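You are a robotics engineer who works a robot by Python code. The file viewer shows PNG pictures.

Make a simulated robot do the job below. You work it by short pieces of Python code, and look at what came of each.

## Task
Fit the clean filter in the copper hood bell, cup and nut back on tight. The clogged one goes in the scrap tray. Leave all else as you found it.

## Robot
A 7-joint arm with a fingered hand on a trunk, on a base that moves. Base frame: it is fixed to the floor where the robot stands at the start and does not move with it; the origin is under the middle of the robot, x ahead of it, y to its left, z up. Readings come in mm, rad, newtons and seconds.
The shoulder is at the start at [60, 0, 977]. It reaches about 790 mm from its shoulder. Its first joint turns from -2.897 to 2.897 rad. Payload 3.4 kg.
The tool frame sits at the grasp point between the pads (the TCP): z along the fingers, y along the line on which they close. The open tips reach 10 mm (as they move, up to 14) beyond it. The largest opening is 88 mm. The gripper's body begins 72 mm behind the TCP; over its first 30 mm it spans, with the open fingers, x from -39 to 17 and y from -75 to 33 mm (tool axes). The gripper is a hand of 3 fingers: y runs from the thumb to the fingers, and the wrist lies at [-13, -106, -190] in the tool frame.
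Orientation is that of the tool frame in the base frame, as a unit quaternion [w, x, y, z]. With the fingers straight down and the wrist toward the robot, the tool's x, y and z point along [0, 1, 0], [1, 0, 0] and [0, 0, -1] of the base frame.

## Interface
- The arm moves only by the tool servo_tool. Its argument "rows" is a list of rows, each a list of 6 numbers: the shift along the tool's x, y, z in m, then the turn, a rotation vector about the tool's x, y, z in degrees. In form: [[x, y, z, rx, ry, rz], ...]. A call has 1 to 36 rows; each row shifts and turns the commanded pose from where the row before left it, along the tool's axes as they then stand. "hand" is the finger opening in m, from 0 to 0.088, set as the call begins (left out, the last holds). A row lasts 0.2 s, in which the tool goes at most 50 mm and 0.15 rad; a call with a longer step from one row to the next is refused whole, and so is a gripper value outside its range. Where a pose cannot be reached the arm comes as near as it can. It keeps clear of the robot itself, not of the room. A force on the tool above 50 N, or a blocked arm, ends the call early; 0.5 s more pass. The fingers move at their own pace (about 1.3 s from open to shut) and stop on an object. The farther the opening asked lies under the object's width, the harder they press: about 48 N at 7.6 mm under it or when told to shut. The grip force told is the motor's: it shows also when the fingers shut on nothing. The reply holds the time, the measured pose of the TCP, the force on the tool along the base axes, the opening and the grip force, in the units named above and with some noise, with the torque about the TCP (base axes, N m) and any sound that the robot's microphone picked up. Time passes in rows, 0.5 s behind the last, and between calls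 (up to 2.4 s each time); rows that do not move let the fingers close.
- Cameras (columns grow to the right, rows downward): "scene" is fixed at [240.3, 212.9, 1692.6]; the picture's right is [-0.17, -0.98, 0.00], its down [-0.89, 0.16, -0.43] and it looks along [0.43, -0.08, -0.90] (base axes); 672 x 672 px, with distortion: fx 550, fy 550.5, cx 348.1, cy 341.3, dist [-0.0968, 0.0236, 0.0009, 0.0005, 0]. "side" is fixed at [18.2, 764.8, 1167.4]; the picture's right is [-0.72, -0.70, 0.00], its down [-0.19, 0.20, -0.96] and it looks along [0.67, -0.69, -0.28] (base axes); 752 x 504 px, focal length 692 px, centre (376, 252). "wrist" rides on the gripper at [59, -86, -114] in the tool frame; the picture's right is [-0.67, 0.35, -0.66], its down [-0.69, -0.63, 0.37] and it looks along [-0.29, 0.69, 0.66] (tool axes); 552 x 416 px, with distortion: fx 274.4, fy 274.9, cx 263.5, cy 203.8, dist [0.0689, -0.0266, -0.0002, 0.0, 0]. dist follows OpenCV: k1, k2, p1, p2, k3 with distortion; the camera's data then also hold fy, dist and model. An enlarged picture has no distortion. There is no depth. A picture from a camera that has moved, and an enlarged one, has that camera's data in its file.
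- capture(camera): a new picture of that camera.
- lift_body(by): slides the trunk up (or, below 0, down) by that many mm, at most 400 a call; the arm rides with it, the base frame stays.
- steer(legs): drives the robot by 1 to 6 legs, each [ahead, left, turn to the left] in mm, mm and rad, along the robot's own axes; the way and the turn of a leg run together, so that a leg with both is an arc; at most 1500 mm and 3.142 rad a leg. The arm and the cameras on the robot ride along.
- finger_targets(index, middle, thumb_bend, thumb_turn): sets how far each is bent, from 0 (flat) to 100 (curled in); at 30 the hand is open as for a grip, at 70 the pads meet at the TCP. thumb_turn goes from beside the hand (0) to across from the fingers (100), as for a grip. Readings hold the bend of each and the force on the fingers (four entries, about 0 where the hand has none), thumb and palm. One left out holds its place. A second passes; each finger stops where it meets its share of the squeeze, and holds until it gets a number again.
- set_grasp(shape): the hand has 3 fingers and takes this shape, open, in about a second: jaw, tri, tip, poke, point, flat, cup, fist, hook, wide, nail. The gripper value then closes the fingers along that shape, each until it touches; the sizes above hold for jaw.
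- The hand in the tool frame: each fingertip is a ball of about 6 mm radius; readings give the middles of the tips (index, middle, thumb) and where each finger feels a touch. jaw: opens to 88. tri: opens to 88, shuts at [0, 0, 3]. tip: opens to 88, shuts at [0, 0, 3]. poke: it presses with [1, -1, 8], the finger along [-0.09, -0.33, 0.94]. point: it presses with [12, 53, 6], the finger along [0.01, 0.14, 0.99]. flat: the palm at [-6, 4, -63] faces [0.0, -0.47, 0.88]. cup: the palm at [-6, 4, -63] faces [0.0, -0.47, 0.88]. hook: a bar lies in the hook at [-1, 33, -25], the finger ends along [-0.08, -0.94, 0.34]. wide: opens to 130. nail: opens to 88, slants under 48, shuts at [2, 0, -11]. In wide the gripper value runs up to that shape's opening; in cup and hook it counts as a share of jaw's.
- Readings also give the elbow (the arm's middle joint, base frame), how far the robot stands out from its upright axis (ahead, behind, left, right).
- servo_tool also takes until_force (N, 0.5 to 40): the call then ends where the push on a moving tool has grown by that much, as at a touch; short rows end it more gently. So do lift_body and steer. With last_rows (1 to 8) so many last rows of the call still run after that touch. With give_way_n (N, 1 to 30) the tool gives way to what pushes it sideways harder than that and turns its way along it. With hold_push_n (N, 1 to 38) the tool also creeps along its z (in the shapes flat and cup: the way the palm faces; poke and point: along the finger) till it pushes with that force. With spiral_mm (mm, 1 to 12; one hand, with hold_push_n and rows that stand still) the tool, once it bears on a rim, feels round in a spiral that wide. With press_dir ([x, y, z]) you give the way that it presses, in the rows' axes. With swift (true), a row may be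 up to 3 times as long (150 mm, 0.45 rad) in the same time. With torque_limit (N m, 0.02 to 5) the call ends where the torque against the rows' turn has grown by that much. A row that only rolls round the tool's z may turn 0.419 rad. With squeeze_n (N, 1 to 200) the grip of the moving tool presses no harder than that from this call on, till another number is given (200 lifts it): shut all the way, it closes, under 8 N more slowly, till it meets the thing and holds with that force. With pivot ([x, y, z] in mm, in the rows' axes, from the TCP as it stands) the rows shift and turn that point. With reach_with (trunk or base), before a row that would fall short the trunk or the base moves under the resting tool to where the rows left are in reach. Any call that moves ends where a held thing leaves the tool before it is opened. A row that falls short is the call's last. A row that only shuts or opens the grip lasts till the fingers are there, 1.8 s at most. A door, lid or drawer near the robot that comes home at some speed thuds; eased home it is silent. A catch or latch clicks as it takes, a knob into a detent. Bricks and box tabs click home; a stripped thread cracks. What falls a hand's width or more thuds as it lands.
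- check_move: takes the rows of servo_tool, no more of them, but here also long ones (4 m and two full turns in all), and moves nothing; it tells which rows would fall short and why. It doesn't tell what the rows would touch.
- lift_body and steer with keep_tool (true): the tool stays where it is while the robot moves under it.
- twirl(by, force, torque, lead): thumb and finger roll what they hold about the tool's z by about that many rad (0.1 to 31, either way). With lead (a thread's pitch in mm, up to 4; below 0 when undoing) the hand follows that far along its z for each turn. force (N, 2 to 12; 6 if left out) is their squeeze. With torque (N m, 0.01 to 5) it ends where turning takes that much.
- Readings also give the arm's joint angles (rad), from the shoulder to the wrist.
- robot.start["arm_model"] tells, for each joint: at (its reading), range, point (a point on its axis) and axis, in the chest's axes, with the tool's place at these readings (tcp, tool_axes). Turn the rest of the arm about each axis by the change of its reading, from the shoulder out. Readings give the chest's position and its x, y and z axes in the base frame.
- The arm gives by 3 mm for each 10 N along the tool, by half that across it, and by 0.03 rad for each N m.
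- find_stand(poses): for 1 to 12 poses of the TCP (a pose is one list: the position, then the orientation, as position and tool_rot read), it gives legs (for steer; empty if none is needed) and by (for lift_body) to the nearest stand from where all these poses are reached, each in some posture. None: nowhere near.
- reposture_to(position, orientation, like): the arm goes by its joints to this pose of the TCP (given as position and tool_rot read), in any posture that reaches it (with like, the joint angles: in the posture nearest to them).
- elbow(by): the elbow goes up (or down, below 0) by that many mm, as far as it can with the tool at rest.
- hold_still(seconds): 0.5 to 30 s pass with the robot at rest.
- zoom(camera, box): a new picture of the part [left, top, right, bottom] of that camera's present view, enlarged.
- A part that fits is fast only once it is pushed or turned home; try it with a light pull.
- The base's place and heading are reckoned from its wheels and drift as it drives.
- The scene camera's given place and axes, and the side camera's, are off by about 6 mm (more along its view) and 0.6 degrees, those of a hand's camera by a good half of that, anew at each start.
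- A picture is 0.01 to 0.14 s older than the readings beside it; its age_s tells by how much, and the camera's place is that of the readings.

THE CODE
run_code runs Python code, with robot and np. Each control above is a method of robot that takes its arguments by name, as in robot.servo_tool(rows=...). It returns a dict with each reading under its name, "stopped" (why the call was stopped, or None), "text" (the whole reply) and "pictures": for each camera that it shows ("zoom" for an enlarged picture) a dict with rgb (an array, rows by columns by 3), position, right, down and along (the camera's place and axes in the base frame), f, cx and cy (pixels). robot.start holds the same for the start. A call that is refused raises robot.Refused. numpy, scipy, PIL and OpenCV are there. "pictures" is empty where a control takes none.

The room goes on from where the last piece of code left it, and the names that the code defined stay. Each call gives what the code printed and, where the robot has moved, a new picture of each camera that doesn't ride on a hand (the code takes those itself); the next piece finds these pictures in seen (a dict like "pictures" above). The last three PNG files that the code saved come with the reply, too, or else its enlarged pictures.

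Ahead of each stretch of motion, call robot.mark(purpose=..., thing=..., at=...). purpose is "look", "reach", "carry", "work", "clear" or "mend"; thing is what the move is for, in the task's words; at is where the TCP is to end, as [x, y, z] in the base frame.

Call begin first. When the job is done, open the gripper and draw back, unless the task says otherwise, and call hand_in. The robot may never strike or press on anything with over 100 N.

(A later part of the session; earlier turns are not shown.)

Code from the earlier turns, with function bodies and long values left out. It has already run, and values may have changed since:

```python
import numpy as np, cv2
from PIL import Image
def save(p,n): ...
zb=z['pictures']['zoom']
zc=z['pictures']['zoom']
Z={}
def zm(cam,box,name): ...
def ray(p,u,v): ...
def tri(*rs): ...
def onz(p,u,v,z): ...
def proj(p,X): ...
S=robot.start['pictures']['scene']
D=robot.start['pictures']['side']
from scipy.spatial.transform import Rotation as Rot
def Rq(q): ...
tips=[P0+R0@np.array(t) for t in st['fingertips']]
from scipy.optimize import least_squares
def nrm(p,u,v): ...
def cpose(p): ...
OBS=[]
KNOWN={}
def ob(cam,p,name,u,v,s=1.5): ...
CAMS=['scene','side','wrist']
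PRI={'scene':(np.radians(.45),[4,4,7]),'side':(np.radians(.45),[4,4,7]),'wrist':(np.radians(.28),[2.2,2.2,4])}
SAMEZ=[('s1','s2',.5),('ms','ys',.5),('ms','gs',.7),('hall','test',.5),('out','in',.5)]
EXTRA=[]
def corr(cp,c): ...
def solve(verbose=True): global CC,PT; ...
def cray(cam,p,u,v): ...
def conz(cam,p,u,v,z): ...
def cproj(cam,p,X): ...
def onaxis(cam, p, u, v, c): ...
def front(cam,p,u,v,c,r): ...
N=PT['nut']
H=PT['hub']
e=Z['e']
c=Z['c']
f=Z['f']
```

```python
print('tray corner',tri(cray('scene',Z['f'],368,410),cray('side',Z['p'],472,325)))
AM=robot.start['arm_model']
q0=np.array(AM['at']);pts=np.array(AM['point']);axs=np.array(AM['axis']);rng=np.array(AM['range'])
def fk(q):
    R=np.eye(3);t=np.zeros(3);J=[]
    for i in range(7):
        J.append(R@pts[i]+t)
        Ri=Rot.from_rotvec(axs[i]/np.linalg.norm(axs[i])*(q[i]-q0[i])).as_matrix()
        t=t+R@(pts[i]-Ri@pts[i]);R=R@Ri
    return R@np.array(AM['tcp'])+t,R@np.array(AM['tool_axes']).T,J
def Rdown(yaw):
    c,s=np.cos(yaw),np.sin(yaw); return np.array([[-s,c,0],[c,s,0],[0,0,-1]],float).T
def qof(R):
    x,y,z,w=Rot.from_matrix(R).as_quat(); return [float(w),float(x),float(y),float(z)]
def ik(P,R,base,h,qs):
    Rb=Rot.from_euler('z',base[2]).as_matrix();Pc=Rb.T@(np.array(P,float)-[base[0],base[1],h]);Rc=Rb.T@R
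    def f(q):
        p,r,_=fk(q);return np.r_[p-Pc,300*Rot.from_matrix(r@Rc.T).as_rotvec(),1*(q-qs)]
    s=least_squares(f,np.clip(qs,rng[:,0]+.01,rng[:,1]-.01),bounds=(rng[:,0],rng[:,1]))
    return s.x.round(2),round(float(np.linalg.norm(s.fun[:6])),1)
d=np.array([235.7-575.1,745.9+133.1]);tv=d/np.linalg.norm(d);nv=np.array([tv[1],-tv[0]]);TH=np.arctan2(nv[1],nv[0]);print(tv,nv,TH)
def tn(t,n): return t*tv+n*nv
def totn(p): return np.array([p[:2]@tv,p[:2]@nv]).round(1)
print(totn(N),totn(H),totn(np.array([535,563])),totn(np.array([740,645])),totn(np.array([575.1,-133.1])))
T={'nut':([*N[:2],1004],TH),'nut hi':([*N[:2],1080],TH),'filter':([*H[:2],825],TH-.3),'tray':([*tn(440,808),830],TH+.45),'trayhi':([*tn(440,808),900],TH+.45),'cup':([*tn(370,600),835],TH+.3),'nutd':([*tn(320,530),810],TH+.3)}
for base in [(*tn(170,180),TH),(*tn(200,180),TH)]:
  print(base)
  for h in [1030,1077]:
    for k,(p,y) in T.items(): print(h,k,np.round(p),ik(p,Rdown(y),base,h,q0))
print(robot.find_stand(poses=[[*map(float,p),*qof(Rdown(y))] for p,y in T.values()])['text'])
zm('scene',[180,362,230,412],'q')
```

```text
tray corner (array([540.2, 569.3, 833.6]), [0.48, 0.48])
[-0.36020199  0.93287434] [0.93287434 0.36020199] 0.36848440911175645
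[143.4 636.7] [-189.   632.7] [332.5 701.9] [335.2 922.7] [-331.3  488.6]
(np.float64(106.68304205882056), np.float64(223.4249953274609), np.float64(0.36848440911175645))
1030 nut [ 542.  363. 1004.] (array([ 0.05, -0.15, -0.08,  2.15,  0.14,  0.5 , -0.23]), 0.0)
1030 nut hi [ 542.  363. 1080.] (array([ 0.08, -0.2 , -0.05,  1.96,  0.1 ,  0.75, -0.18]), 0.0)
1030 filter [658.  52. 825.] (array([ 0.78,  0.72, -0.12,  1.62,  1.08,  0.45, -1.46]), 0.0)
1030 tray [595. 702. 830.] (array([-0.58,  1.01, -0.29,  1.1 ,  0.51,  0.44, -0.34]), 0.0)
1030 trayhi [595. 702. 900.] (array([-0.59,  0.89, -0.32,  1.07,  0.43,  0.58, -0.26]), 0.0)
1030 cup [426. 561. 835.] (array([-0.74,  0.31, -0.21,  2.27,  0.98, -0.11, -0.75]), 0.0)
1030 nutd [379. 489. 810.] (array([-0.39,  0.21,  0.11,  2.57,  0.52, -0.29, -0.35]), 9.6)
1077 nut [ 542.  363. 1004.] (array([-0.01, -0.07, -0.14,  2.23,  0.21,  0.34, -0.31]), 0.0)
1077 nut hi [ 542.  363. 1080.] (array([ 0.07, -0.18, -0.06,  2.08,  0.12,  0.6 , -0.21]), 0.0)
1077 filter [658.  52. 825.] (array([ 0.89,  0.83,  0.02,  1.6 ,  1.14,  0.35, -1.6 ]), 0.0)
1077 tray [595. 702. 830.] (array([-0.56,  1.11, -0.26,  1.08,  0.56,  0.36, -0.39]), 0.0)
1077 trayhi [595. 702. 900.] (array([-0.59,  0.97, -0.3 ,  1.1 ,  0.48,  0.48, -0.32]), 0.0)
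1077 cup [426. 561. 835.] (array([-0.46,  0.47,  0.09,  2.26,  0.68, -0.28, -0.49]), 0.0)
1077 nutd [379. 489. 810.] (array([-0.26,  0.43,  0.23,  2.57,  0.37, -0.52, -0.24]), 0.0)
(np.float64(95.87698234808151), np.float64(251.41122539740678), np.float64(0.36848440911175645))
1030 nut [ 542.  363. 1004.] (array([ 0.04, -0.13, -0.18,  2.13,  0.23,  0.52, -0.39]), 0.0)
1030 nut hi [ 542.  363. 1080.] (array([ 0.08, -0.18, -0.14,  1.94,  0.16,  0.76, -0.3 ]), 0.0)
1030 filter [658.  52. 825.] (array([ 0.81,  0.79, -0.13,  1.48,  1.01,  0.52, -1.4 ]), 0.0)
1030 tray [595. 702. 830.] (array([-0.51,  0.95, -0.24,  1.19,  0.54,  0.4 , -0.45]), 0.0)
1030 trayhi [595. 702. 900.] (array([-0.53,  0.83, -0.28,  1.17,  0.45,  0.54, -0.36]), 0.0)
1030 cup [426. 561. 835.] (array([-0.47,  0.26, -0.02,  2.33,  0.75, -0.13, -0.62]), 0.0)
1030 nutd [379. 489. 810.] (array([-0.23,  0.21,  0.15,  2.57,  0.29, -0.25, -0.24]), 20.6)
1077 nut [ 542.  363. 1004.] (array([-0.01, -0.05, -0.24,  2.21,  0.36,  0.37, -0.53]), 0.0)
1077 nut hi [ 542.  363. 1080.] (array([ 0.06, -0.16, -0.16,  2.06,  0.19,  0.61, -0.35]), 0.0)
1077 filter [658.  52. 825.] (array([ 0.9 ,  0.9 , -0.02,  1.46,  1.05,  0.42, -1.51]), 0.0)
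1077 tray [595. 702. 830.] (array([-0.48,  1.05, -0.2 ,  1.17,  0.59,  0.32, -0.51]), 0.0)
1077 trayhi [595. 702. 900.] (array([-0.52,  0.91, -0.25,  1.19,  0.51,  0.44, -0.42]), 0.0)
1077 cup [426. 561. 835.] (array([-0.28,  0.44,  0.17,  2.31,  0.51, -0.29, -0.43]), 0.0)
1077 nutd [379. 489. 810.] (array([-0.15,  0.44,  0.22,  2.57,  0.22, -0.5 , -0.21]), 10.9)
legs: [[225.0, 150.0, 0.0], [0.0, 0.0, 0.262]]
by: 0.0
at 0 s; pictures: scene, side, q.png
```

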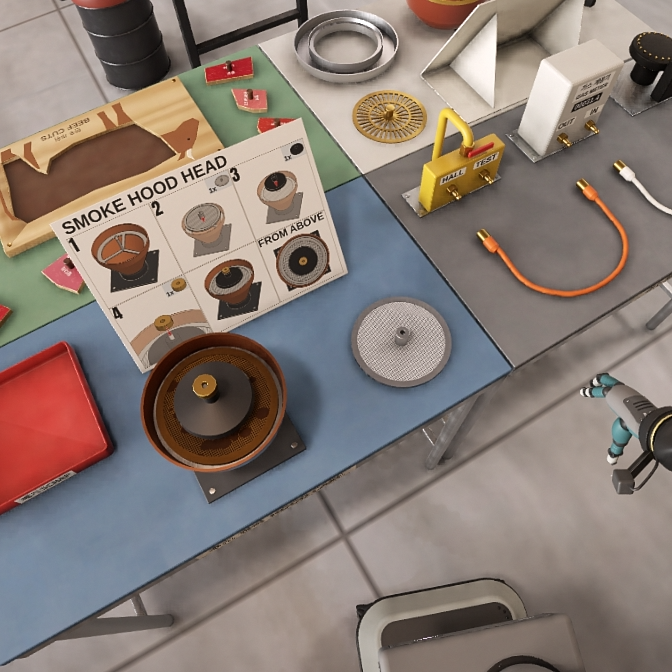

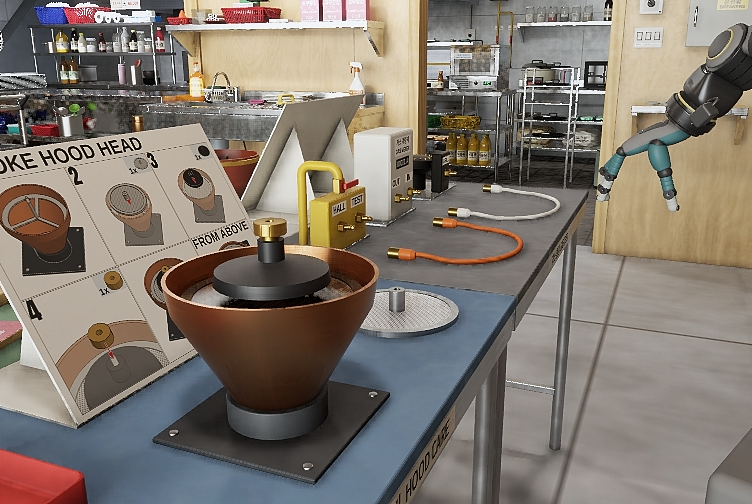

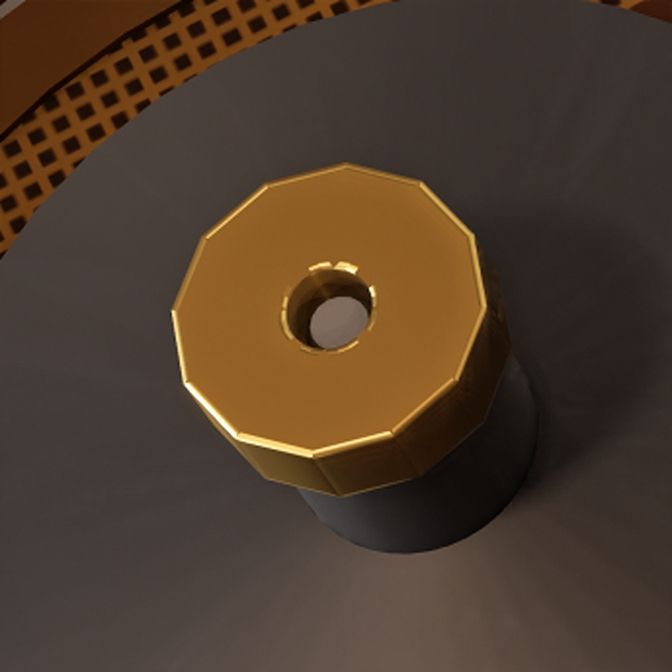

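```python
LAST=robot.start
def brief(r):
    global LAST
    if 'position' in r: LAST=r
    R=Rq(r['tool_rot'])
    print('t',r['t'],'pos',r['position'],'yaw',round(float(np.arctan2(R[1,1],R[0,1])),3),'z',R[:,2].round(3),'F',r['wrist_force'],'T',r['wrist_torque'],'w',r['gripper_width'],'g',r['grasp_force'],'stop',r['stopped'])
    return r
def cur(): return np.array(LAST['position'],float),Rq(LAST['tool_rot'])
from scipy.spatial.transform import Slerp
def mkrows(way,Rend=None,v=32,blend=35,start=None,rotspan=(0,1),vend=None):
    P,R=start if start else cur()
    if Rend is None: Rend=R
    W=[P]+[np.array(w,float) for w in way]
    poly=[W[0]]
    for i in range(1,len(W)-1):
        a,b,c=W[i-1],W[i],W[i+1]
        la,lc=np.linalg.norm(a-b),np.linalg.norm(c-b)
        ra=min(blend,la*(0.5 if i>1 else .8));rc=min(blend,lc*(0.5 if i<len(W)-2 else .8))
        p0=b+(a-b)/la*ra;p2=b+(c-b)/lc*rc
        for s in np.linspace(0,1,12): poly.append((1-s)**2*p0+2*s*(1-s)*b+s*s*p2)
    poly.append(W[-1]);poly=np.array(poly)
    L=np.r_[0,np.cumsum(np.linalg.norm(np.diff(poly,axis=0),axis=1))]
    ang=np.linalg.norm(Rot.from_matrix(R.T@Rend).as_rotvec())
    n=int(max(2,np.ceil(L[-1]/v)+2,np.ceil(ang/0.09/(rotspan[1]-rotspan[0]))+2));n=min(n,36)
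    w=np.minimum(1,np.minimum((np.arange(n)+.7)/2.5,(n-np.arange(n)-.4)/3.));s=np.cumsum(w)/w.sum()
    sl=Slerp([0,1],Rot.from_matrix([R,Rend]));rows=[];Pp,Rp=P,R
    for si in s:
        Pn=np.array([np.interp(si*L[-1],L,poly[:,k]) for k in range(3)]) if L[-1]>1e-6 else P
        Rn=sl(np.clip((si-rotspan[0])/(rotspan[1]-rotspan[0]),0,1)).as_matrix()
        rows.append([*(Rp.T@(Pn-Pp)/1000),*np.degrees(Rot.from_matrix(Rp.T@Rn).as_rotvec())]);Pp,Rp=Pn,Rn
    return [[float(x) for x in r] for r in rows]
def go(way,Rend=None,v=32,blend=35,rotspan=(0,1),still=0,**kw):
    return brief(robot.servo_tool(rows=mkrows(way,Rend,v,blend,rotspan=rotspan)+[[0.]*6]*still,**kw))
def mark(p,t,at): robot.mark(purpose=p,thing=t,at=[float(round(x,1)) for x in at])
print('base front',conz('scene',S,450,585,150),conz('scene',S,450,585,300))
B=tn(200,160);x,y,h=LAST['robot x, y, heading'];th=TH-h
dv=Rot.from_euler('z',-h-th/2).as_matrix()[:2,:2]@(B-[x,y])/(np.sin(th/2)/(th/2));print(dv,th)
mark('reach','nut',[*tn(37,569),1035])
brief(robot.lift_body(by=65))
r=brief(robot.steer(legs=[[float(dv[0]),float(dv[1]),float(th)]]));print(r['text'])
```

```text
base front [243.4 -47.7 150. ] [243.7 -22.4 300. ]
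[122.70062172 226.30863921] 0.36348440911175645
t 1.3 pos [410.0, -161.7, 1036.0] yaw 0.003 z [ 0.001  0.001 -1.   ] F [0.5, 0.1, -0.6] T [-0.01, 0.01, 0.01] w 87.5 g 0.1 stop None
t 3.2 pos [516.5, 237.7, 1036.2] yaw 0.37 z [ 0.002 -0.001 -1.   ] F [0.9, 0.1, 0.1] T [0.03, 0.03, 0.02] w 87.5 g 0.1 stop None
t: 3.2
position: [516.5, 237.7, 1036.2]
tool_rot: [0.001, 0.565, 0.825, 0.0]
wrist_force: [0.9, 0.1, 0.1]
wrist_torque: [0.03, 0.03, 0.02]
gripper_width: 87.5
grasp_force: 0.1
shape: jaw
bend: [30.0, 30.0, 30.0, 97.0]
finger forces: [0.0, 0.0, 0.1, 0.1, 0.0, 0.0]
fingertips: [[4.9, 49.1, 1.8], [-9.2, 50.1, 3.0], [0.2, -50.0, 0.8]]
joint angles: [0.145, -0.155, -0.442, 2.068, 0.438, 0.712, -0.86]
elbow: [124.7, 241.8, 1301.7]
trunk travel left (down, up): [-513.0, 77.0]
robot x, y, heading: [77.9, 239.7, 0.375]
stands out: [473.0, 275.0, 274.0, 276.0]
chest position: [75.8, 240.0, 1039.0]
chest axes: [[0.9314, 0.3641, 0.0009], [-0.3641, 0.9314, 0.0002], [-0.0007, -0.0005, 1.0]]
at 3 s; pictures: scene, side
```

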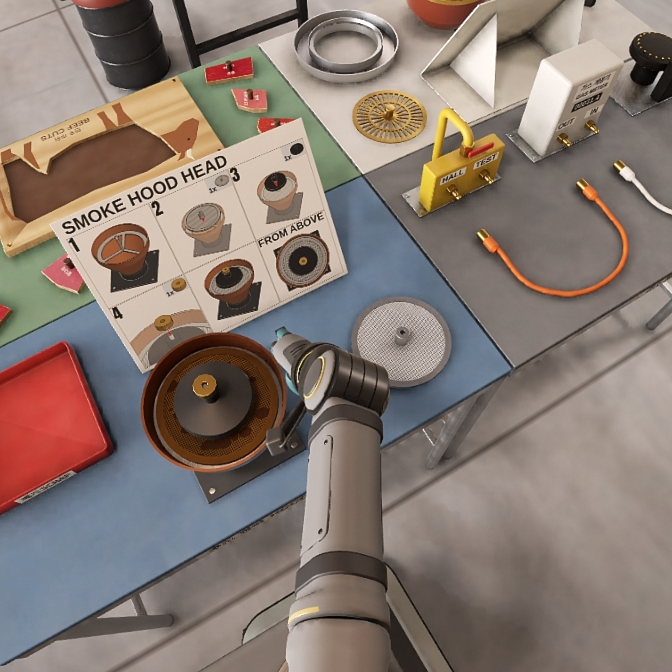

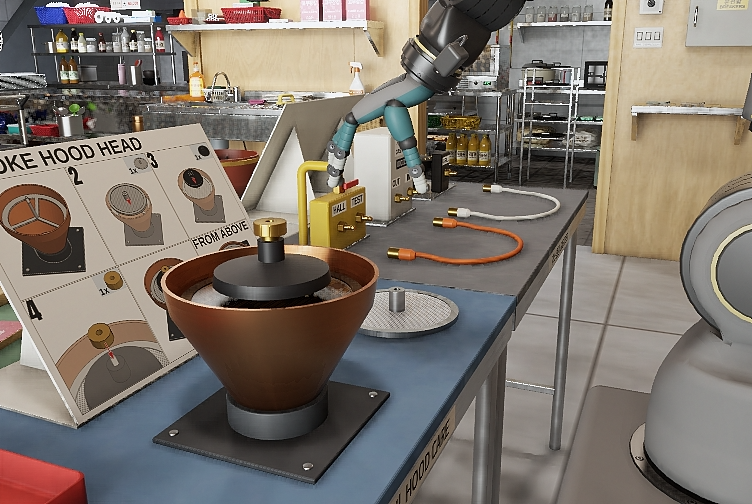

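```python
w=robot.capture(camera='wrist');W1=w['pictures']['wrist'];save(W1,'w.png');print(w.get('position'))
zm('side',[315,110,445,200],'r')
print(proj(W1,N),proj(W1,H))
u=proj(W1,N);zm('wrist',[int(max(0,u[0]-70)),int(max(0,u[1]-50)),int(max(0,u[0]-70))+140,int(max(0,u[1]-50))+105],'s')
```

```text
None
[157.1  77.2] [290.3 356.2]
at 3 s; pictures: w.png, r.png, s.png
```

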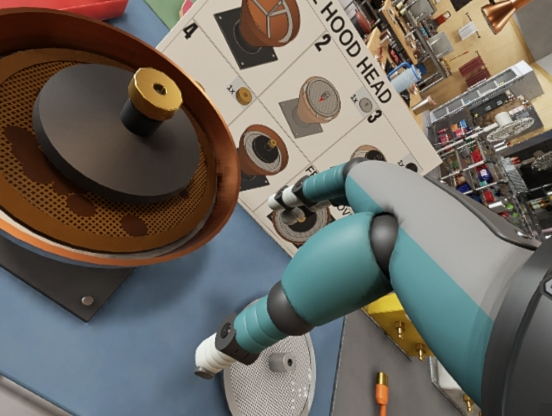

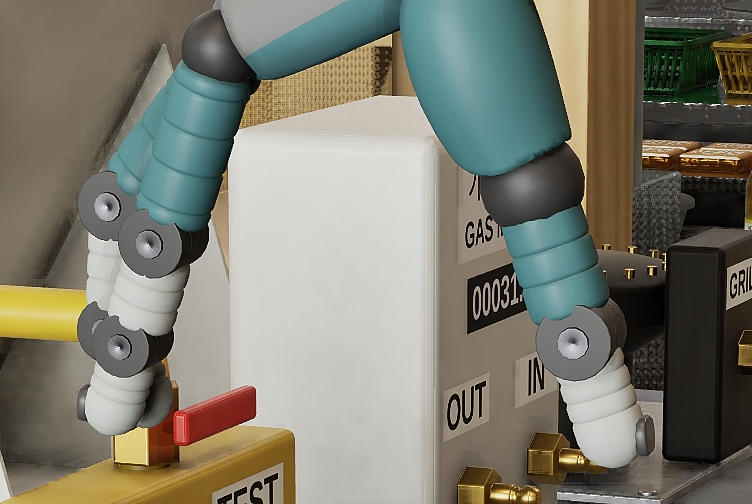

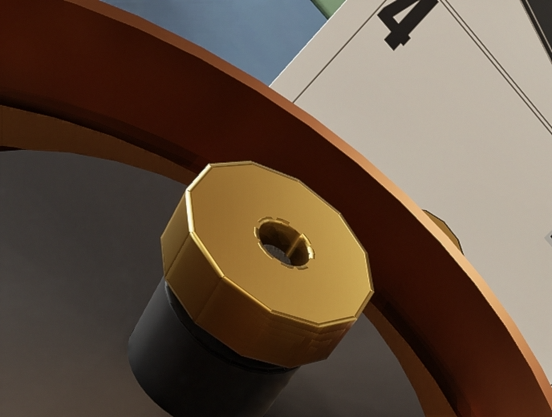

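```python
zm('wrist',[240,325,340,400],'t');zm('wrist',[40,262,140,337],'u');zm('wrist',[350,290,470,400],'v')
```

```text
at 3 s; pictures: t.png, u.png, v.png
```

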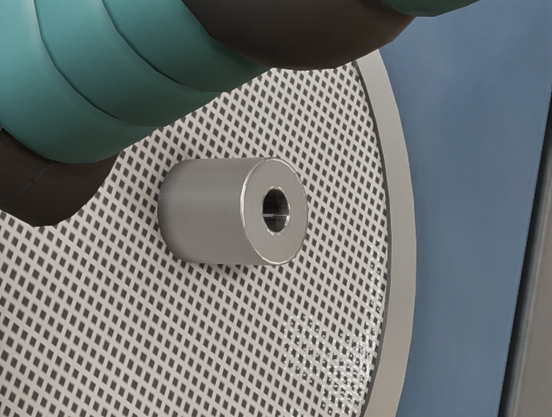

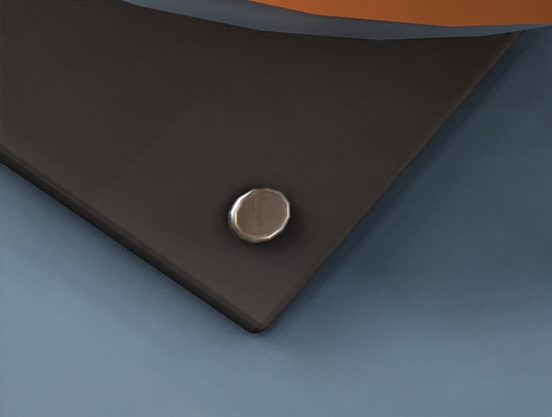

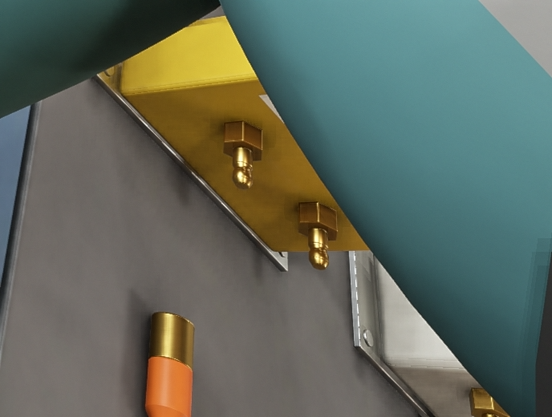

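```python
NOLD=len(OBS);OLDK=set(KNOWN)
def Gapply(g,o,R=None):
    Rg=Rot.from_euler('z',g[2]).as_matrix();c=np.array([78,240,0.]);o2=Rg@(o-c)+c+[g[0],g[1],0]
    return o2 if R is None else (o2,Rg@R)
def solve(verbose=True,show=None):
    global CC,PT,GG
    names=sorted({o[2] for o in OBS})
    wp=sorted({tuple(o[1][0].round(1)) for o in OBS if o[0]=='wrist'});wi={k:i for i,k in enumerate(wp)};M=21+6*len(wp)
    x0=[np.zeros(M)]
    for n in names:
        if n in KNOWN: x0.append(KNOWN[n][0]); continue
        if n in PT: x0.append(PT[n]); continue
        rs=[]
        for cam,cp,nn,xy,s in OBS:
            if nn==n:
                d=cp[1]@np.array([*xy,1]); rs.append((cp[0],d/np.linalg.norm(d)))
        x0.append(tri(*rs)[0] if len(rs)>1 else rs[0][0]+rs[0][1]*300)
    x0=np.concatenate(x0)
    def un(x): return {c:x[6*i:6*i+6] for i,c in enumerate(CAMS)},{n:x[M+3*i:M+3+3*i] for i,n in enumerate(names)},x[18:21]
    def f(x):
        C,P,g=un(x);r=[]
        for j,(cam,cp,n,xy,s) in enumerate(OBS):
            o,R=corr(cp,C[cam])
            if cam=='wrist':
                k=21+6*wi[tuple(cp[0].round(1))];o,R=corr((o,R),x[k:k+6])
            if cam!='wrist' or j<NOLD: o,R=Gapply(g,o,R)
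            q=R.T@(P[n]-o); r+=list((q[:2]/q[2]-xy)/s)
        for c in CAMS: r+=list(C[c][:3]/PRI[c][0])+list(C[c][3:]/np.array(PRI[c][1]))
        r+=list(g/[5,5,.012])
        r+=list((x[21:M].reshape(-1,6)/[.0015,.0015,.0015,.4,.4,.4]).ravel())
        for n,(t,s) in KNOWN.items():
            if n in P: r+=list((P[n]-(Gapply(g,t) if n in OLDK else t))/s)
        for a,b,s in SAMEZ: r.append((P[a][2]-P[b][2])/s)
        for e in EXTRA: r+=list(np.atleast_1d(e(P)))
        return np.array(r)
    s=least_squares(f,x0,x_scale='jac',loss='soft_l1',f_scale=2);CC,PT,GG=un(s.x)
    cov=np.linalg.pinv(s.jac.T@s.jac);sd=np.sqrt(np.diag(cov))
    if verbose:
        print('G',GG.round(4))
        for c in CAMS: print(c,np.degrees(CC[c][:3]).round(2),CC[c][3:].round(1))
        for i,n in enumerate(names):
            if show is None or n in show: print(n,PT[n].round(1),sd[M+3*i:M+3+3*i].round(1),[(o[0][:2],s.fun[2*j:2*j+2].round(1).tolist()) for j,o in enumerate(OBS) if o[2]==n])
def ccam(cam,p):
    o,R=corr(cpose(p),CC[cam])
    return (o,R) if cam=='wrist' else Gapply(GG,o,R)
def cray(cam,p,u,v):
    o,R=ccam(cam,p);d=R@np.array([*nrm(p,u,v),1]);return o,d/np.linalg.norm(d)
def cproj(cam,p,X):
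    o,R=ccam(cam,p);q=R.T@(np.array(X,float)-o)
    if 'dist' in p:
        K=np.array([[p['f'],0,p['cx']],[0,p.get('fy',p['f']),p['cy']],[0,0,1]])
        return cv2.projectPoints(q[None],np.zeros(3),np.zeros(3),K,np.array(p['dist'],float))[0][0,0]
    return np.array([p['cx']+p['f']*q[0]/q[2],p['cy']+p['f']*q[1]/q[2]])
ob('wrist',Z['s'],'nut',285,243,1.5);ob('wrist',Z['t'],'hub',276,210,1.5);ob('wrist',Z['u'],'s2',261,214,1.5)
ob('wrist',Z['v'],'hall',243,181,2);ob('wrist',Z['v'],'test',319,261,2);ob('wrist',Z['v'],'ms',369,338,2)
P,R=cur()
for n,t in zip(['ti2','tm2','tt2'],LAST['fingertips']): KNOWN[n]=(P+R@np.array(t),1.0)
ob('side',Z['r'],'ti2',113,407,3);ob('side',Z['r'],'tt2',609,437,3)
solve()
```

```text
G [-0.5456 -0.7828 -0.0052]
scene [-0.01 -0.49 -0.15] [-0.8 -8.  -1.5]
side [0.21 0.19 0.17] [ 2.8 -0.2  1.3]
wrist [0.19 0.18 0.06] [ 0.5 -3.5 -1.7]
gs [1149.7 -624.7  804.6] [5.6 7.4 3. ] [('sc', [-0.1, -0.1]), ('si', [0.1, 0.1])]
hall [ 917.6 -120.4  855.7] [3.1 3.4 2.3] [('sc', [-0.2, -0.2]), ('si', [0.7, 0.2]), ('wr', [0.2, -0.2]), ('wr', [0.1, -0.3])]
hub [656.9  48.1 837.8] [1.6 1.8 1.4] [('sc', [0.4, -0.4]), ('si', [-0.2, 0.3]), ('wr', [-0.5, -0.3]), ('wr', [0.1, 0.3])]
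in [1050.9 -470.3  855.1] [4.9 6.1 3. ] [('sc', [0.1, 0.3]), ('si', [-0.2, -0.4])]
ms [1041.8 -338.1  804.6] [4.3 5.1 2.9] [('sc', [0.0, 0.3]), ('si', [-0.4, -0.1]), ('wr', [1.7, -0.2]), ('wr', [-0.6, 0.4])]
nut [ 542.9  360.  1012.5] [1.3 1.1 1. ] [('sc', [-0.4, -0.8]), ('si', [0.3, 0.1]), ('wr', [-0.2, 0.0])]
out [1022.3 -393.7  855.1] [4.5 5.5 3. ] [('sc', [-0.1, -0.3]), ('si', [0.1, 0.1]), ('wr', [-0.3, 0.3])]
s1 [446.4 404.  806.9] [1.6 1.5 1.6] [('sc', [0.1, 0.4]), ('si', [-0.2, -0.4])]
s2 [499.1 262.9 807.1] [1.3 1.2 1.6] [('sc', [0.4, 0.6]), ('si', [-0.1, 0.3]), ('wr', [0.2, -0.1])]
tc [ 568.9 -134.4  801.5] [2.2 2.5 2.2] [('sc', [-0.1, 0.1]), ('si', [-0.4, -0.4]), ('wr', [-0.1, 0.4])]
test [ 946.1 -195.3  855.8] [3.4 3.8 2.3] [('sc', [-0.5, 0.3]), ('si', [0.1, 0.0]), ('wr', [0.1, 0.7]), ('wr', [0.3, -0.3])]
ti [ 454.7 -160.8  970.3] [2.1 2.2 0.9] [('sc', [0.4, 0.0]), ('si', [-0.2, 0.0]), ('wr', [-0.0, -0.1])]
ti2 [ 560.5  259.9 1034.6] [0.9 0.9 0.8] [('si', [-0.0, 0.1])]
tm [ 455.2 -175.7  969.1] [2.2 2.3 1. ] [('si', [-0.4, -0.2]), ('wr', [-0.2, 0.0])]
tt [ 355.8 -165.7  970.6] [2.2 2.3 1. ] [('sc', [-0.6, 0.1]), ('si', [0.9, -0.1]), ('wr', [0.5, -0.8])]
tt2 [ 469.9  220.  1035. ] [0.9 0.9 0.7] [('si', [0.1, -0.2])]
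ys [984.1 -38.1 804.6] [3.8 3.3 2.9] [('sc', [-0.1, 0.0]), ('wr', [0.1, 0.1])]
at 3 s; pictures: none, as the robot has not moved
```

```python
N=PT['nut'].copy();RB=Rdown(TH)
mark('reach','nut',[N[0],N[1],1011])
r=brief(robot.set_grasp(shape='tip'));print(r['fingertips'])
r=go([[N[0],N[1],1036]],RB,hand=0.048);print(r['fingertips'],r['bend'],r['joint angles'])
W2=robot.capture(camera='wrist')['pictures']['wrist'];save(W2,'w.png')
def zat(cam,X,name,wd=None,ref=None):
    ref=ref or {'scene':S,'side':D}.get(cam) or robot.capture(camera='wrist')['pictures']['wrist']
    Hh,Ww=ref['rgb'].shape[:2];wd=wd or Ww/5;hh=wd*Hh/Ww
    u=cproj(cam,ref,X);l=int(np.clip(u[0]-wd/2,0,Ww-wd));t=int(np.clip(u[1]-hh/2,0,Hh-hh))
    return zm(cam,[l,t,int(l+wd),int(t+hh)],name)
zat('wrist',[N[0],N[1],1020],'a',140);zat('side',[N[0],N[1],1025],'b',130)
print(cproj('wrist',Z['a'],N))
```

```text
t 4.1 pos [516.5, 238.1, 1036.2] yaw 0.37 z [ 0.002 -0.001 -1.   ] F [0.8, -0.1, 0.4] T [0.04, 0.01, -0.05] w 85.9 g 0.1 stop None
[[0.6, 47.3, 2.4], [-7.3, -3.4, -35.6], [0.2, -50.0, 0.8]]
t 5.8 pos [542.8, 359.8, 1036.7] yaw 0.37 z [ 0.001 -0.003 -1.   ] F [0.1, -0.1, 0.4] T [0.0, 0.01, 0.0] w 46.7 g 0.0 stop None
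[[-0.3, 29.8, 3.1], [-8.0, -3.0, -38.6], [0.5, -31.3, 1.8]] [48.0, 93.0, 49.0, 100.0] [0.04, -0.066, -0.175, 1.99, 0.213, 0.593, -0.358]
[248.17712244 222.57327901]
at 6 s; pictures: scene, side, w.png, a.png, b.png
```

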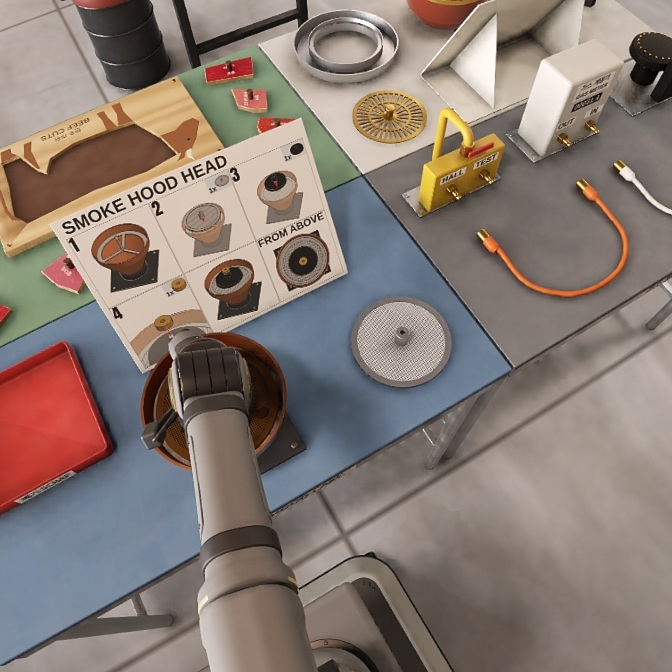

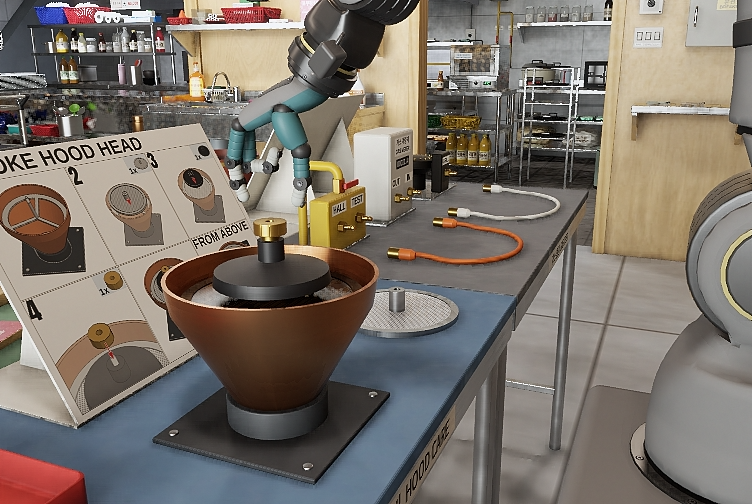

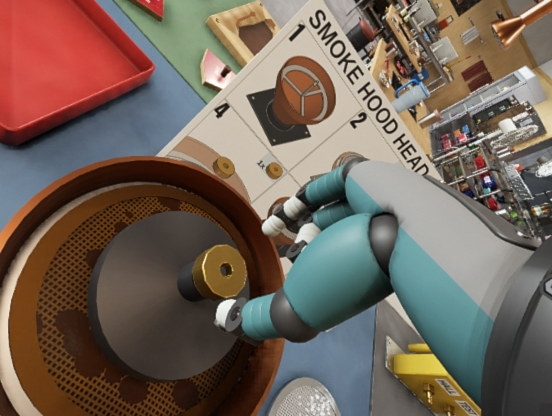

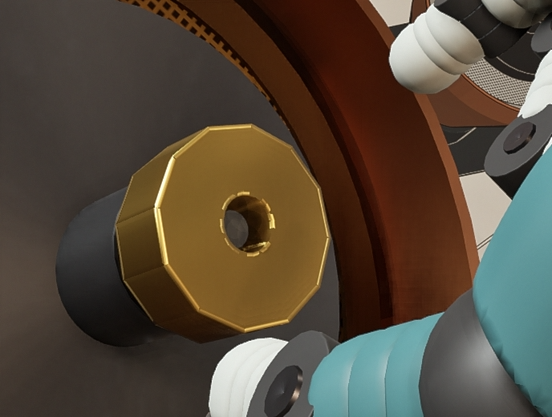

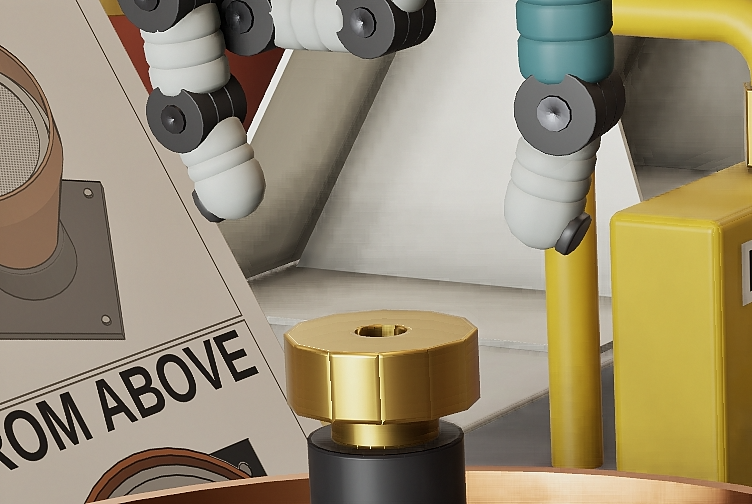

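```python
ob('wrist',Z['a'],'nut',247,224,1.5)
P,R=cur()
for n,t in zip(['ti3','tm3','tt3'],LAST['fingertips']): KNOWN[n]=(P+R@np.array(t),0.8)
ob('side',Z['b'],'ti3',231,187,3);ob('side',Z['b'],'tt3',540,214,3);ob('wrist',Z['a'],'ti3',422,60,3)
solve(show=['nut','hub','ti3','tt3'])
N=PT['nut'].copy()
r=go([[N[0],N[1],N[2]-3.2]],RB,v=14)
zat('side',[N[0],N[1],1010],'a',130)
mark('work','nut',[N[0],N[1],N[2]])
r=robot.twirl(by=-6.3,force=8,lead=-1.25);print(r['text']);brief(r)
zat('side',[N[0],N[1],1010],'b',130);zat('wrist',N,'c',140)
```

```text
G [-0.9361 -1.0649 -0.0046]
scene [-0.06 -0.55 -0.2 ] [-1.1 -7.9 -2.1]
side [0.18 0.13 0.17] [ 3.4 -0.3  0. ]
wrist [0.22 0.12 0.  ] [-0.4 -4.2 -2.6]
hub [656.   49.6 837.8] [1.5 1.5 1.2] [('sc', [0.3, -0.3]), ('si', [-0.2, 0.3]), ('wr', [-0.3, -0.3]), ('wr', [0.1, 0.3])]
nut [ 541.5  361.2 1012.7] [0.8 0.8 0.7] [('sc', [-0.4, -0.7]), ('si', [0.2, 0.1]), ('wr', [-0.3, -0.0]), ('wr', [0.1, 0.1])]
ti3 [ 570.9  369.2 1034.1] [0.7 0.7 0.6] [('si', [-0.1, 0.1]), ('wr', [-0.6, -0.4])]
tt3 [ 513.6  349.3 1034.7] [0.7 0.7 0.6] [('si', [0.3, -0.2])]
t 7.0 pos [543.9, 361.3, 1010.1] yaw 0.37 z [ 0.  0. -1.] F [0.5, -1.1, -0.8] T [0.0, -0.02, -0.01] w 47.5 g 0.1 stop None
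t: 65.8
position: [540.2, 363.2, 1010.5]
tool_rot: [0.002, -0.437, 0.9, 0.003]
wrist_force: [0.0, 0.3, -0.6]
mean force: [0.06, -0.16, 0.03]
wrist_torque: [-0.01, 0.01, 0.0]
gripper_width: 32.7
grasp_force: 0.2
shape: tip
bend: [55.0, 94.0, 55.0, 100.0]
finger forces: [0.1, 0.0, 0.1, 0.1, 0.0, 0.0]
fingertips: [[0.4, 22.3, 2.9], [-8.3, -3.9, -40.4], [0.8, -22.8, 2.8]]
joint angles: [0.349, 0.674, 0.112, 1.084, 0.396, 1.845, -2.335]
elbow: [318.7, 268.2, 1222.8]
trunk travel left (down, up): [-513.0, 77.0]
robot x, y, heading: [77.9, 239.5, 0.375]
stands out: [593.0, 275.0, 274.0, 276.0]
chest position: [77.2, 240.2, 1039.7]
chest axes: [[0.9316, 0.3636, 0.0], [-0.3636, 0.9316, -0.0003], [-0.0001, 0.0003, 1.0]]
fingers rolled: -6.283
strokes: 7
t 65.8 pos [540.2, 363.2, 1010.5] yaw 2.475 z [ 0.001  0.007 -1.   ] F [0.0, 0.3, -0.6] T [-0.01, 0.01, 0.0] w 32.7 g 0.2 stop None
at 66 s; pictures: scene, side, a.png, b.png, c.png
```

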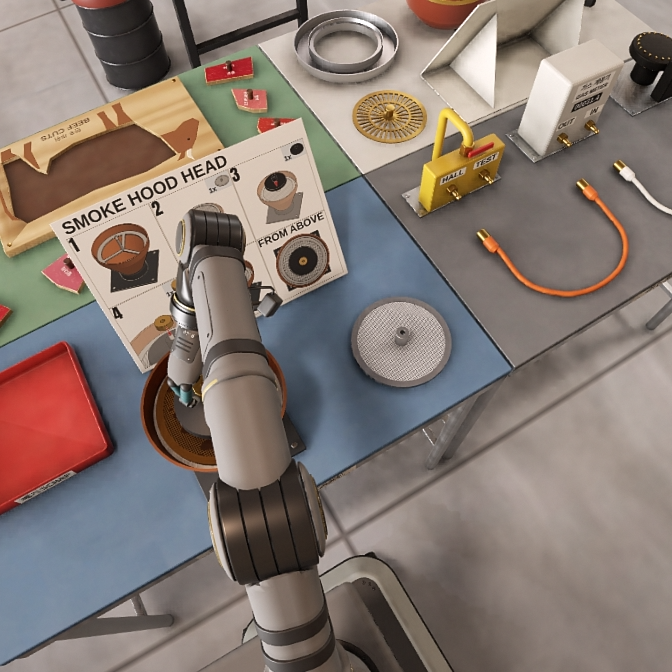

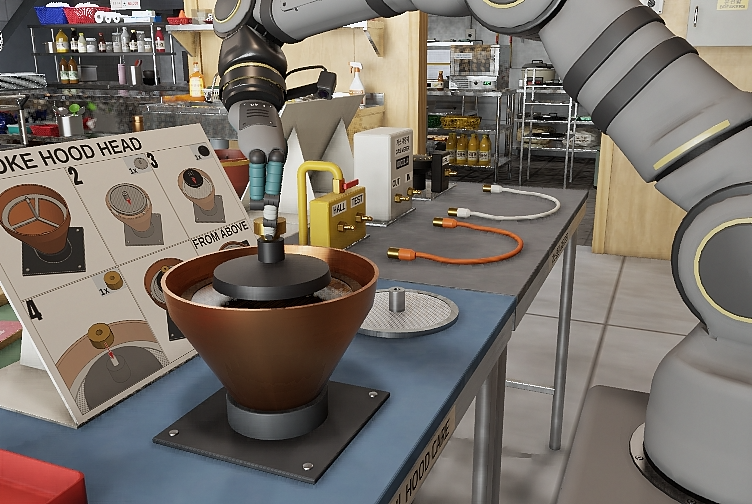

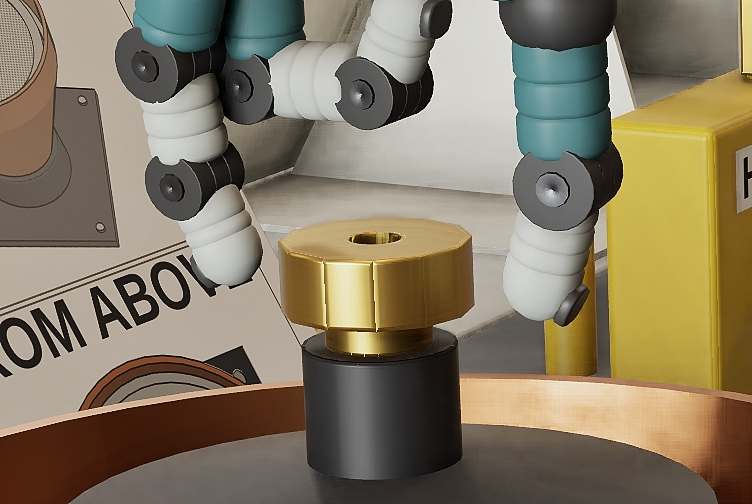

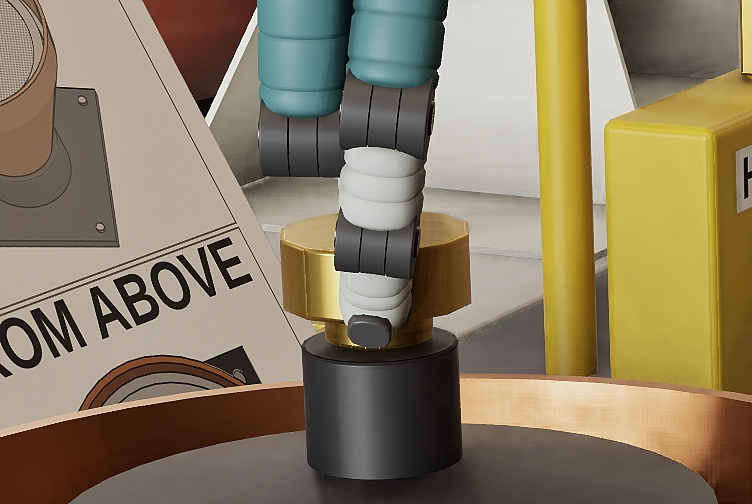

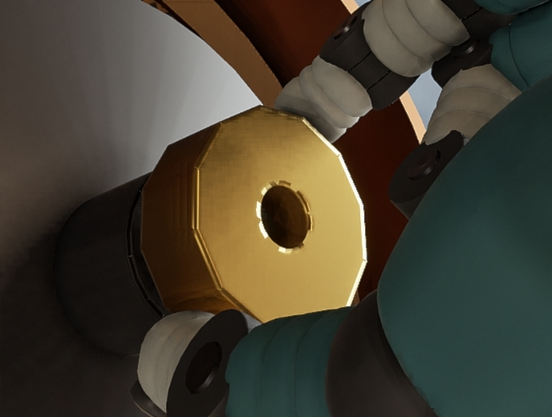

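```python
A=np.array(Z['a']['rgb']).astype(np.uint8);B_=np.array(Z['b']['rgb']).astype(np.uint8)
im=np.hstack([A[190:390,270:490],B_[190:390,270:490]]);im=cv2.resize(im,None,fx=3,fy=3,interpolation=cv2.INTER_CUBIC)
for y in range(0,600,60): cv2.line(im,(0,y),(1320,y),(255,0,0),1)
Image.fromarray(im).save('cmp.png')
print(Z['a']['f'],np.linalg.norm(N-D['position']))
print(LAST['text'])
```

```text
4005.1 678.7444600049853
t: 65.8
position: [540.2, 363.2, 1010.5]
tool_rot: [0.002, -0.437, 0.9, 0.003]
wrist_force: [0.0, 0.3, -0.6]
mean force: [0.06, -0.16, 0.03]
wrist_torque: [-0.01, 0.01, 0.0]
gripper_width: 32.7
grasp_force: 0.2
shape: tip
bend: [55.0, 94.0, 55.0, 100.0]
finger forces: [0.1, 0.0, 0.1, 0.1, 0.0, 0.0]
fingertips: [[0.4, 22.3, 2.9], [-8.3, -3.9, -40.4], [0.8, -22.8, 2.8]]
joint angles: [0.349, 0.674, 0.112, 1.084, 0.396, 1.845, -2.335]
elbow: [318.7, 268.2, 1222.8]
trunk travel left (down, up): [-513.0, 77.0]
robot x, y, heading: [77.9, 239.5, 0.375]
stands out: [593.0, 275.0, 274.0, 276.0]
chest position: [77.2, 240.2, 1039.7]
chest axes: [[0.9316, 0.3636, 0.0], [-0.3636, 0.9316, -0.0003], [-0.0001, 0.0003, 1.0]]
fingers rolled: -6.283
strokes: 7
at 66 s; pictures: cmp.png
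```

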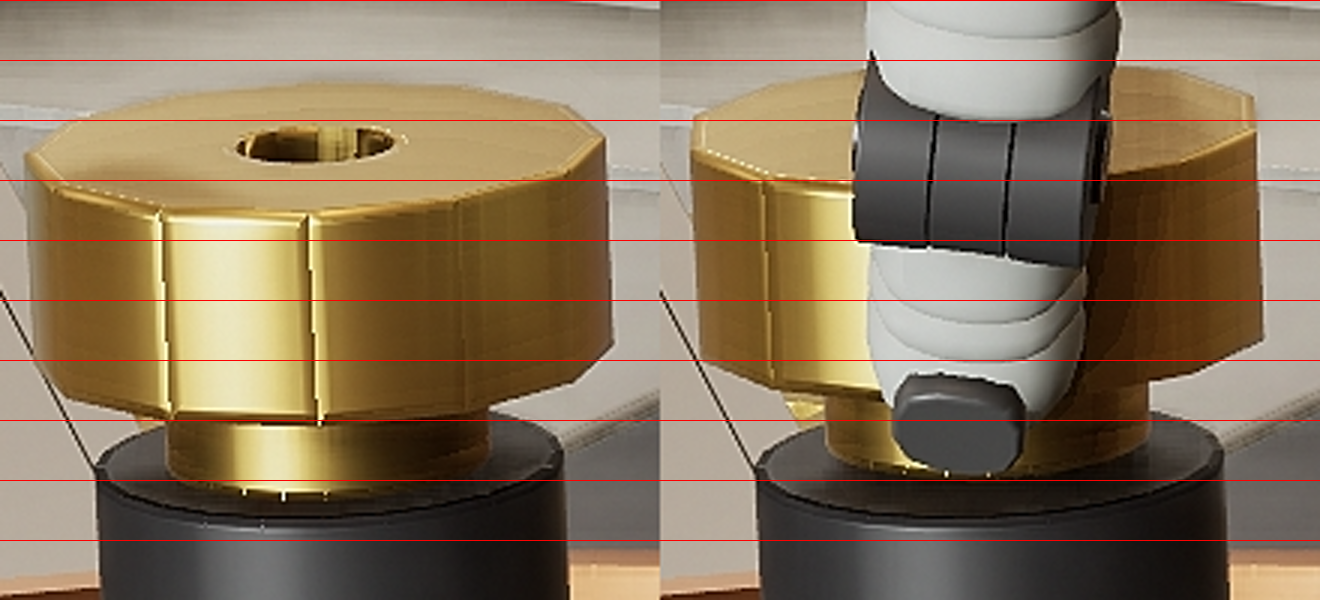

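```python
mark('work','nut',[N[0],N[1],1016])
r=robot.twirl(by=-18.85,force=8,lead=-1.25);print(r['text']);brief(r)
zm('side',[205,185,335,272],'b');zat('wrist',N,'c',140)
```

```text
t: 128.7
position: [540.3, 363.4, 1012.5]
tool_rot: [0.0, -0.435, 0.9, 0.005]
wrist_force: [-0.4, -0.7, -1.1]
mean force: [-0.34, -0.15, -0.2]
wrist_torque: [0.0, 0.03, 0.0]
gripper_width: 34.1
grasp_force: 0.0
shape: tip
bend: [54.0, 93.0, 53.0, 100.0]
finger forces: [0.0, 0.0, 0.0, 0.1, 0.1, 0.0]
fingertips: [[0.9, 23.1, 4.7], [-7.6, -3.4, -40.1], [0.1, -24.4, 2.0]]
joint angles: [0.429, 0.689, 0.251, 1.066, 0.33, 1.843, -2.281]
elbow: [322.8, 262.5, 1220.5]
trunk travel left (down, up): [-513.0, 77.0]
robot x, y, heading: [77.9, 239.5, 0.375]
stands out: [594.0, 275.0, 274.0, 276.0]
chest position: [77.2, 240.2, 1039.7]
chest axes: [[0.9316, 0.3636, 0.0], [-0.3636, 0.9316, -0.0003], [-0.0001, 0.0002, 1.0]]
fingers rolled: -6.283
strokes: 6
t 128.7 pos [540.3, 363.4, 1012.5] yaw 2.471 z [-0.004  0.009 -1.   ] F [-0.4, -0.7, -1.1] T [0.0, 0.03, 0.0] w 34.1 g 0.0 stop None
at 129 s; pictures: scene, side, b.png, c.png
```

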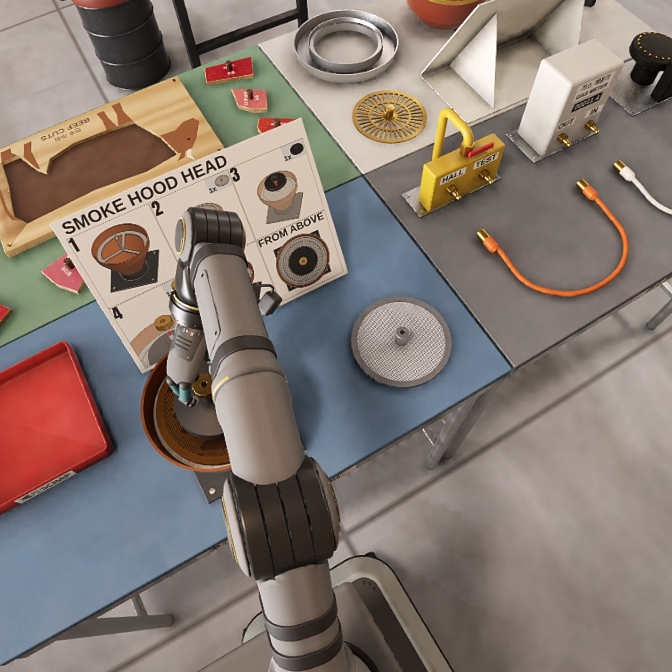

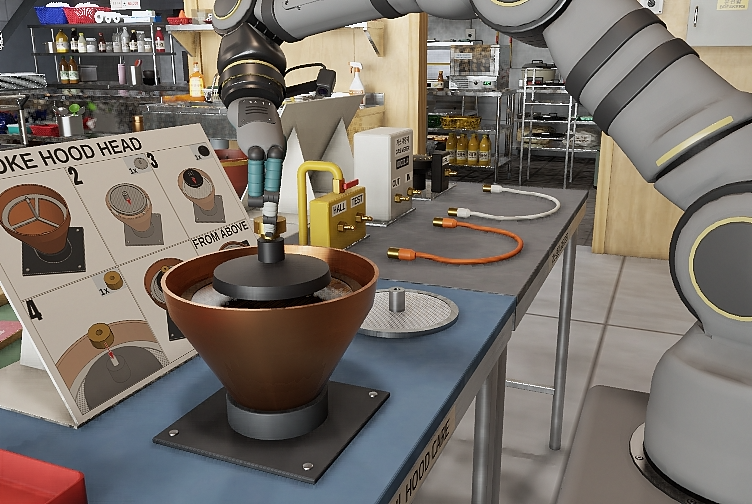

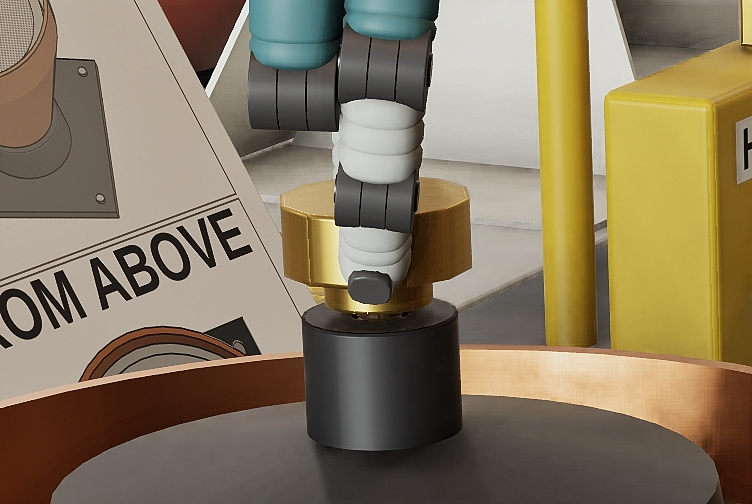

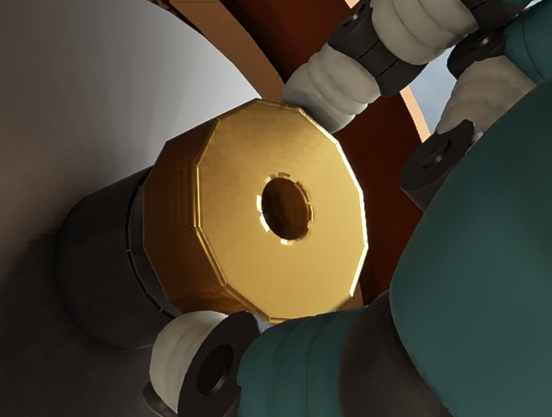

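```python
ps=[robot.capture(camera='wrist')['pictures']['wrist'] for i in range(5)]
for p in ps: print(p['position'],p['along'],p['age_s'])
print(robot.check_move(rows=[[0,0,0,0,0,20.]]*11)['text'])
# tool->camera nominal from readings
P,R=Rq(robot.start['tool_rot']),None
Rs=Rq(robot.start['tool_rot']);o,Rc=cpose(robot.start['pictures']['wrist'])
print(Rs.T@(o-np.array(robot.start['position'])),Rs.T@Rc)
P,R=cur();o,Rc=cpose(ps[0]);print(R.T@(o-P),R.T@Rc)
```

```text
[ 572.3  261.1 1123.9] [-0.3707  0.6615 -0.6518] 0.021
[ 572.3  261.1 1123.9] [-0.3707  0.6615 -0.6518] 0.021
[ 572.3  261.1 1123.9] [-0.3707  0.6615 -0.6518] 0.021
[ 572.3  261.1 1123.9] [-0.3707  0.6615 -0.6518] 0.021
[ 572.3  261.1 1123.9] [-0.3707  0.6615 -0.6518] 0.021
every row is in reach
fingertips at the last pose, as now bent (base frame): [[546.0, 341.0, 1009.0], [533.0, 364.0, 1053.0], [536.0, 387.0, 1011.0]]
[  59.69617076  -84.47494491 -110.83555783] [[-0.66911512 -0.68520668 -0.2877095 ]
 [ 0.34871593 -0.63136494  0.69265829]
 [-0.65626378  0.36313925  0.66139832]]
[  59.79555667  -87.62184138 -112.45512134] [[-0.66895054 -0.68640771 -0.28521856]
 [ 0.34819351 -0.62838604  0.69562365]
 [-0.6567088   0.36602657  0.65936189]]
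at 129 s; pictures: scene, side
```

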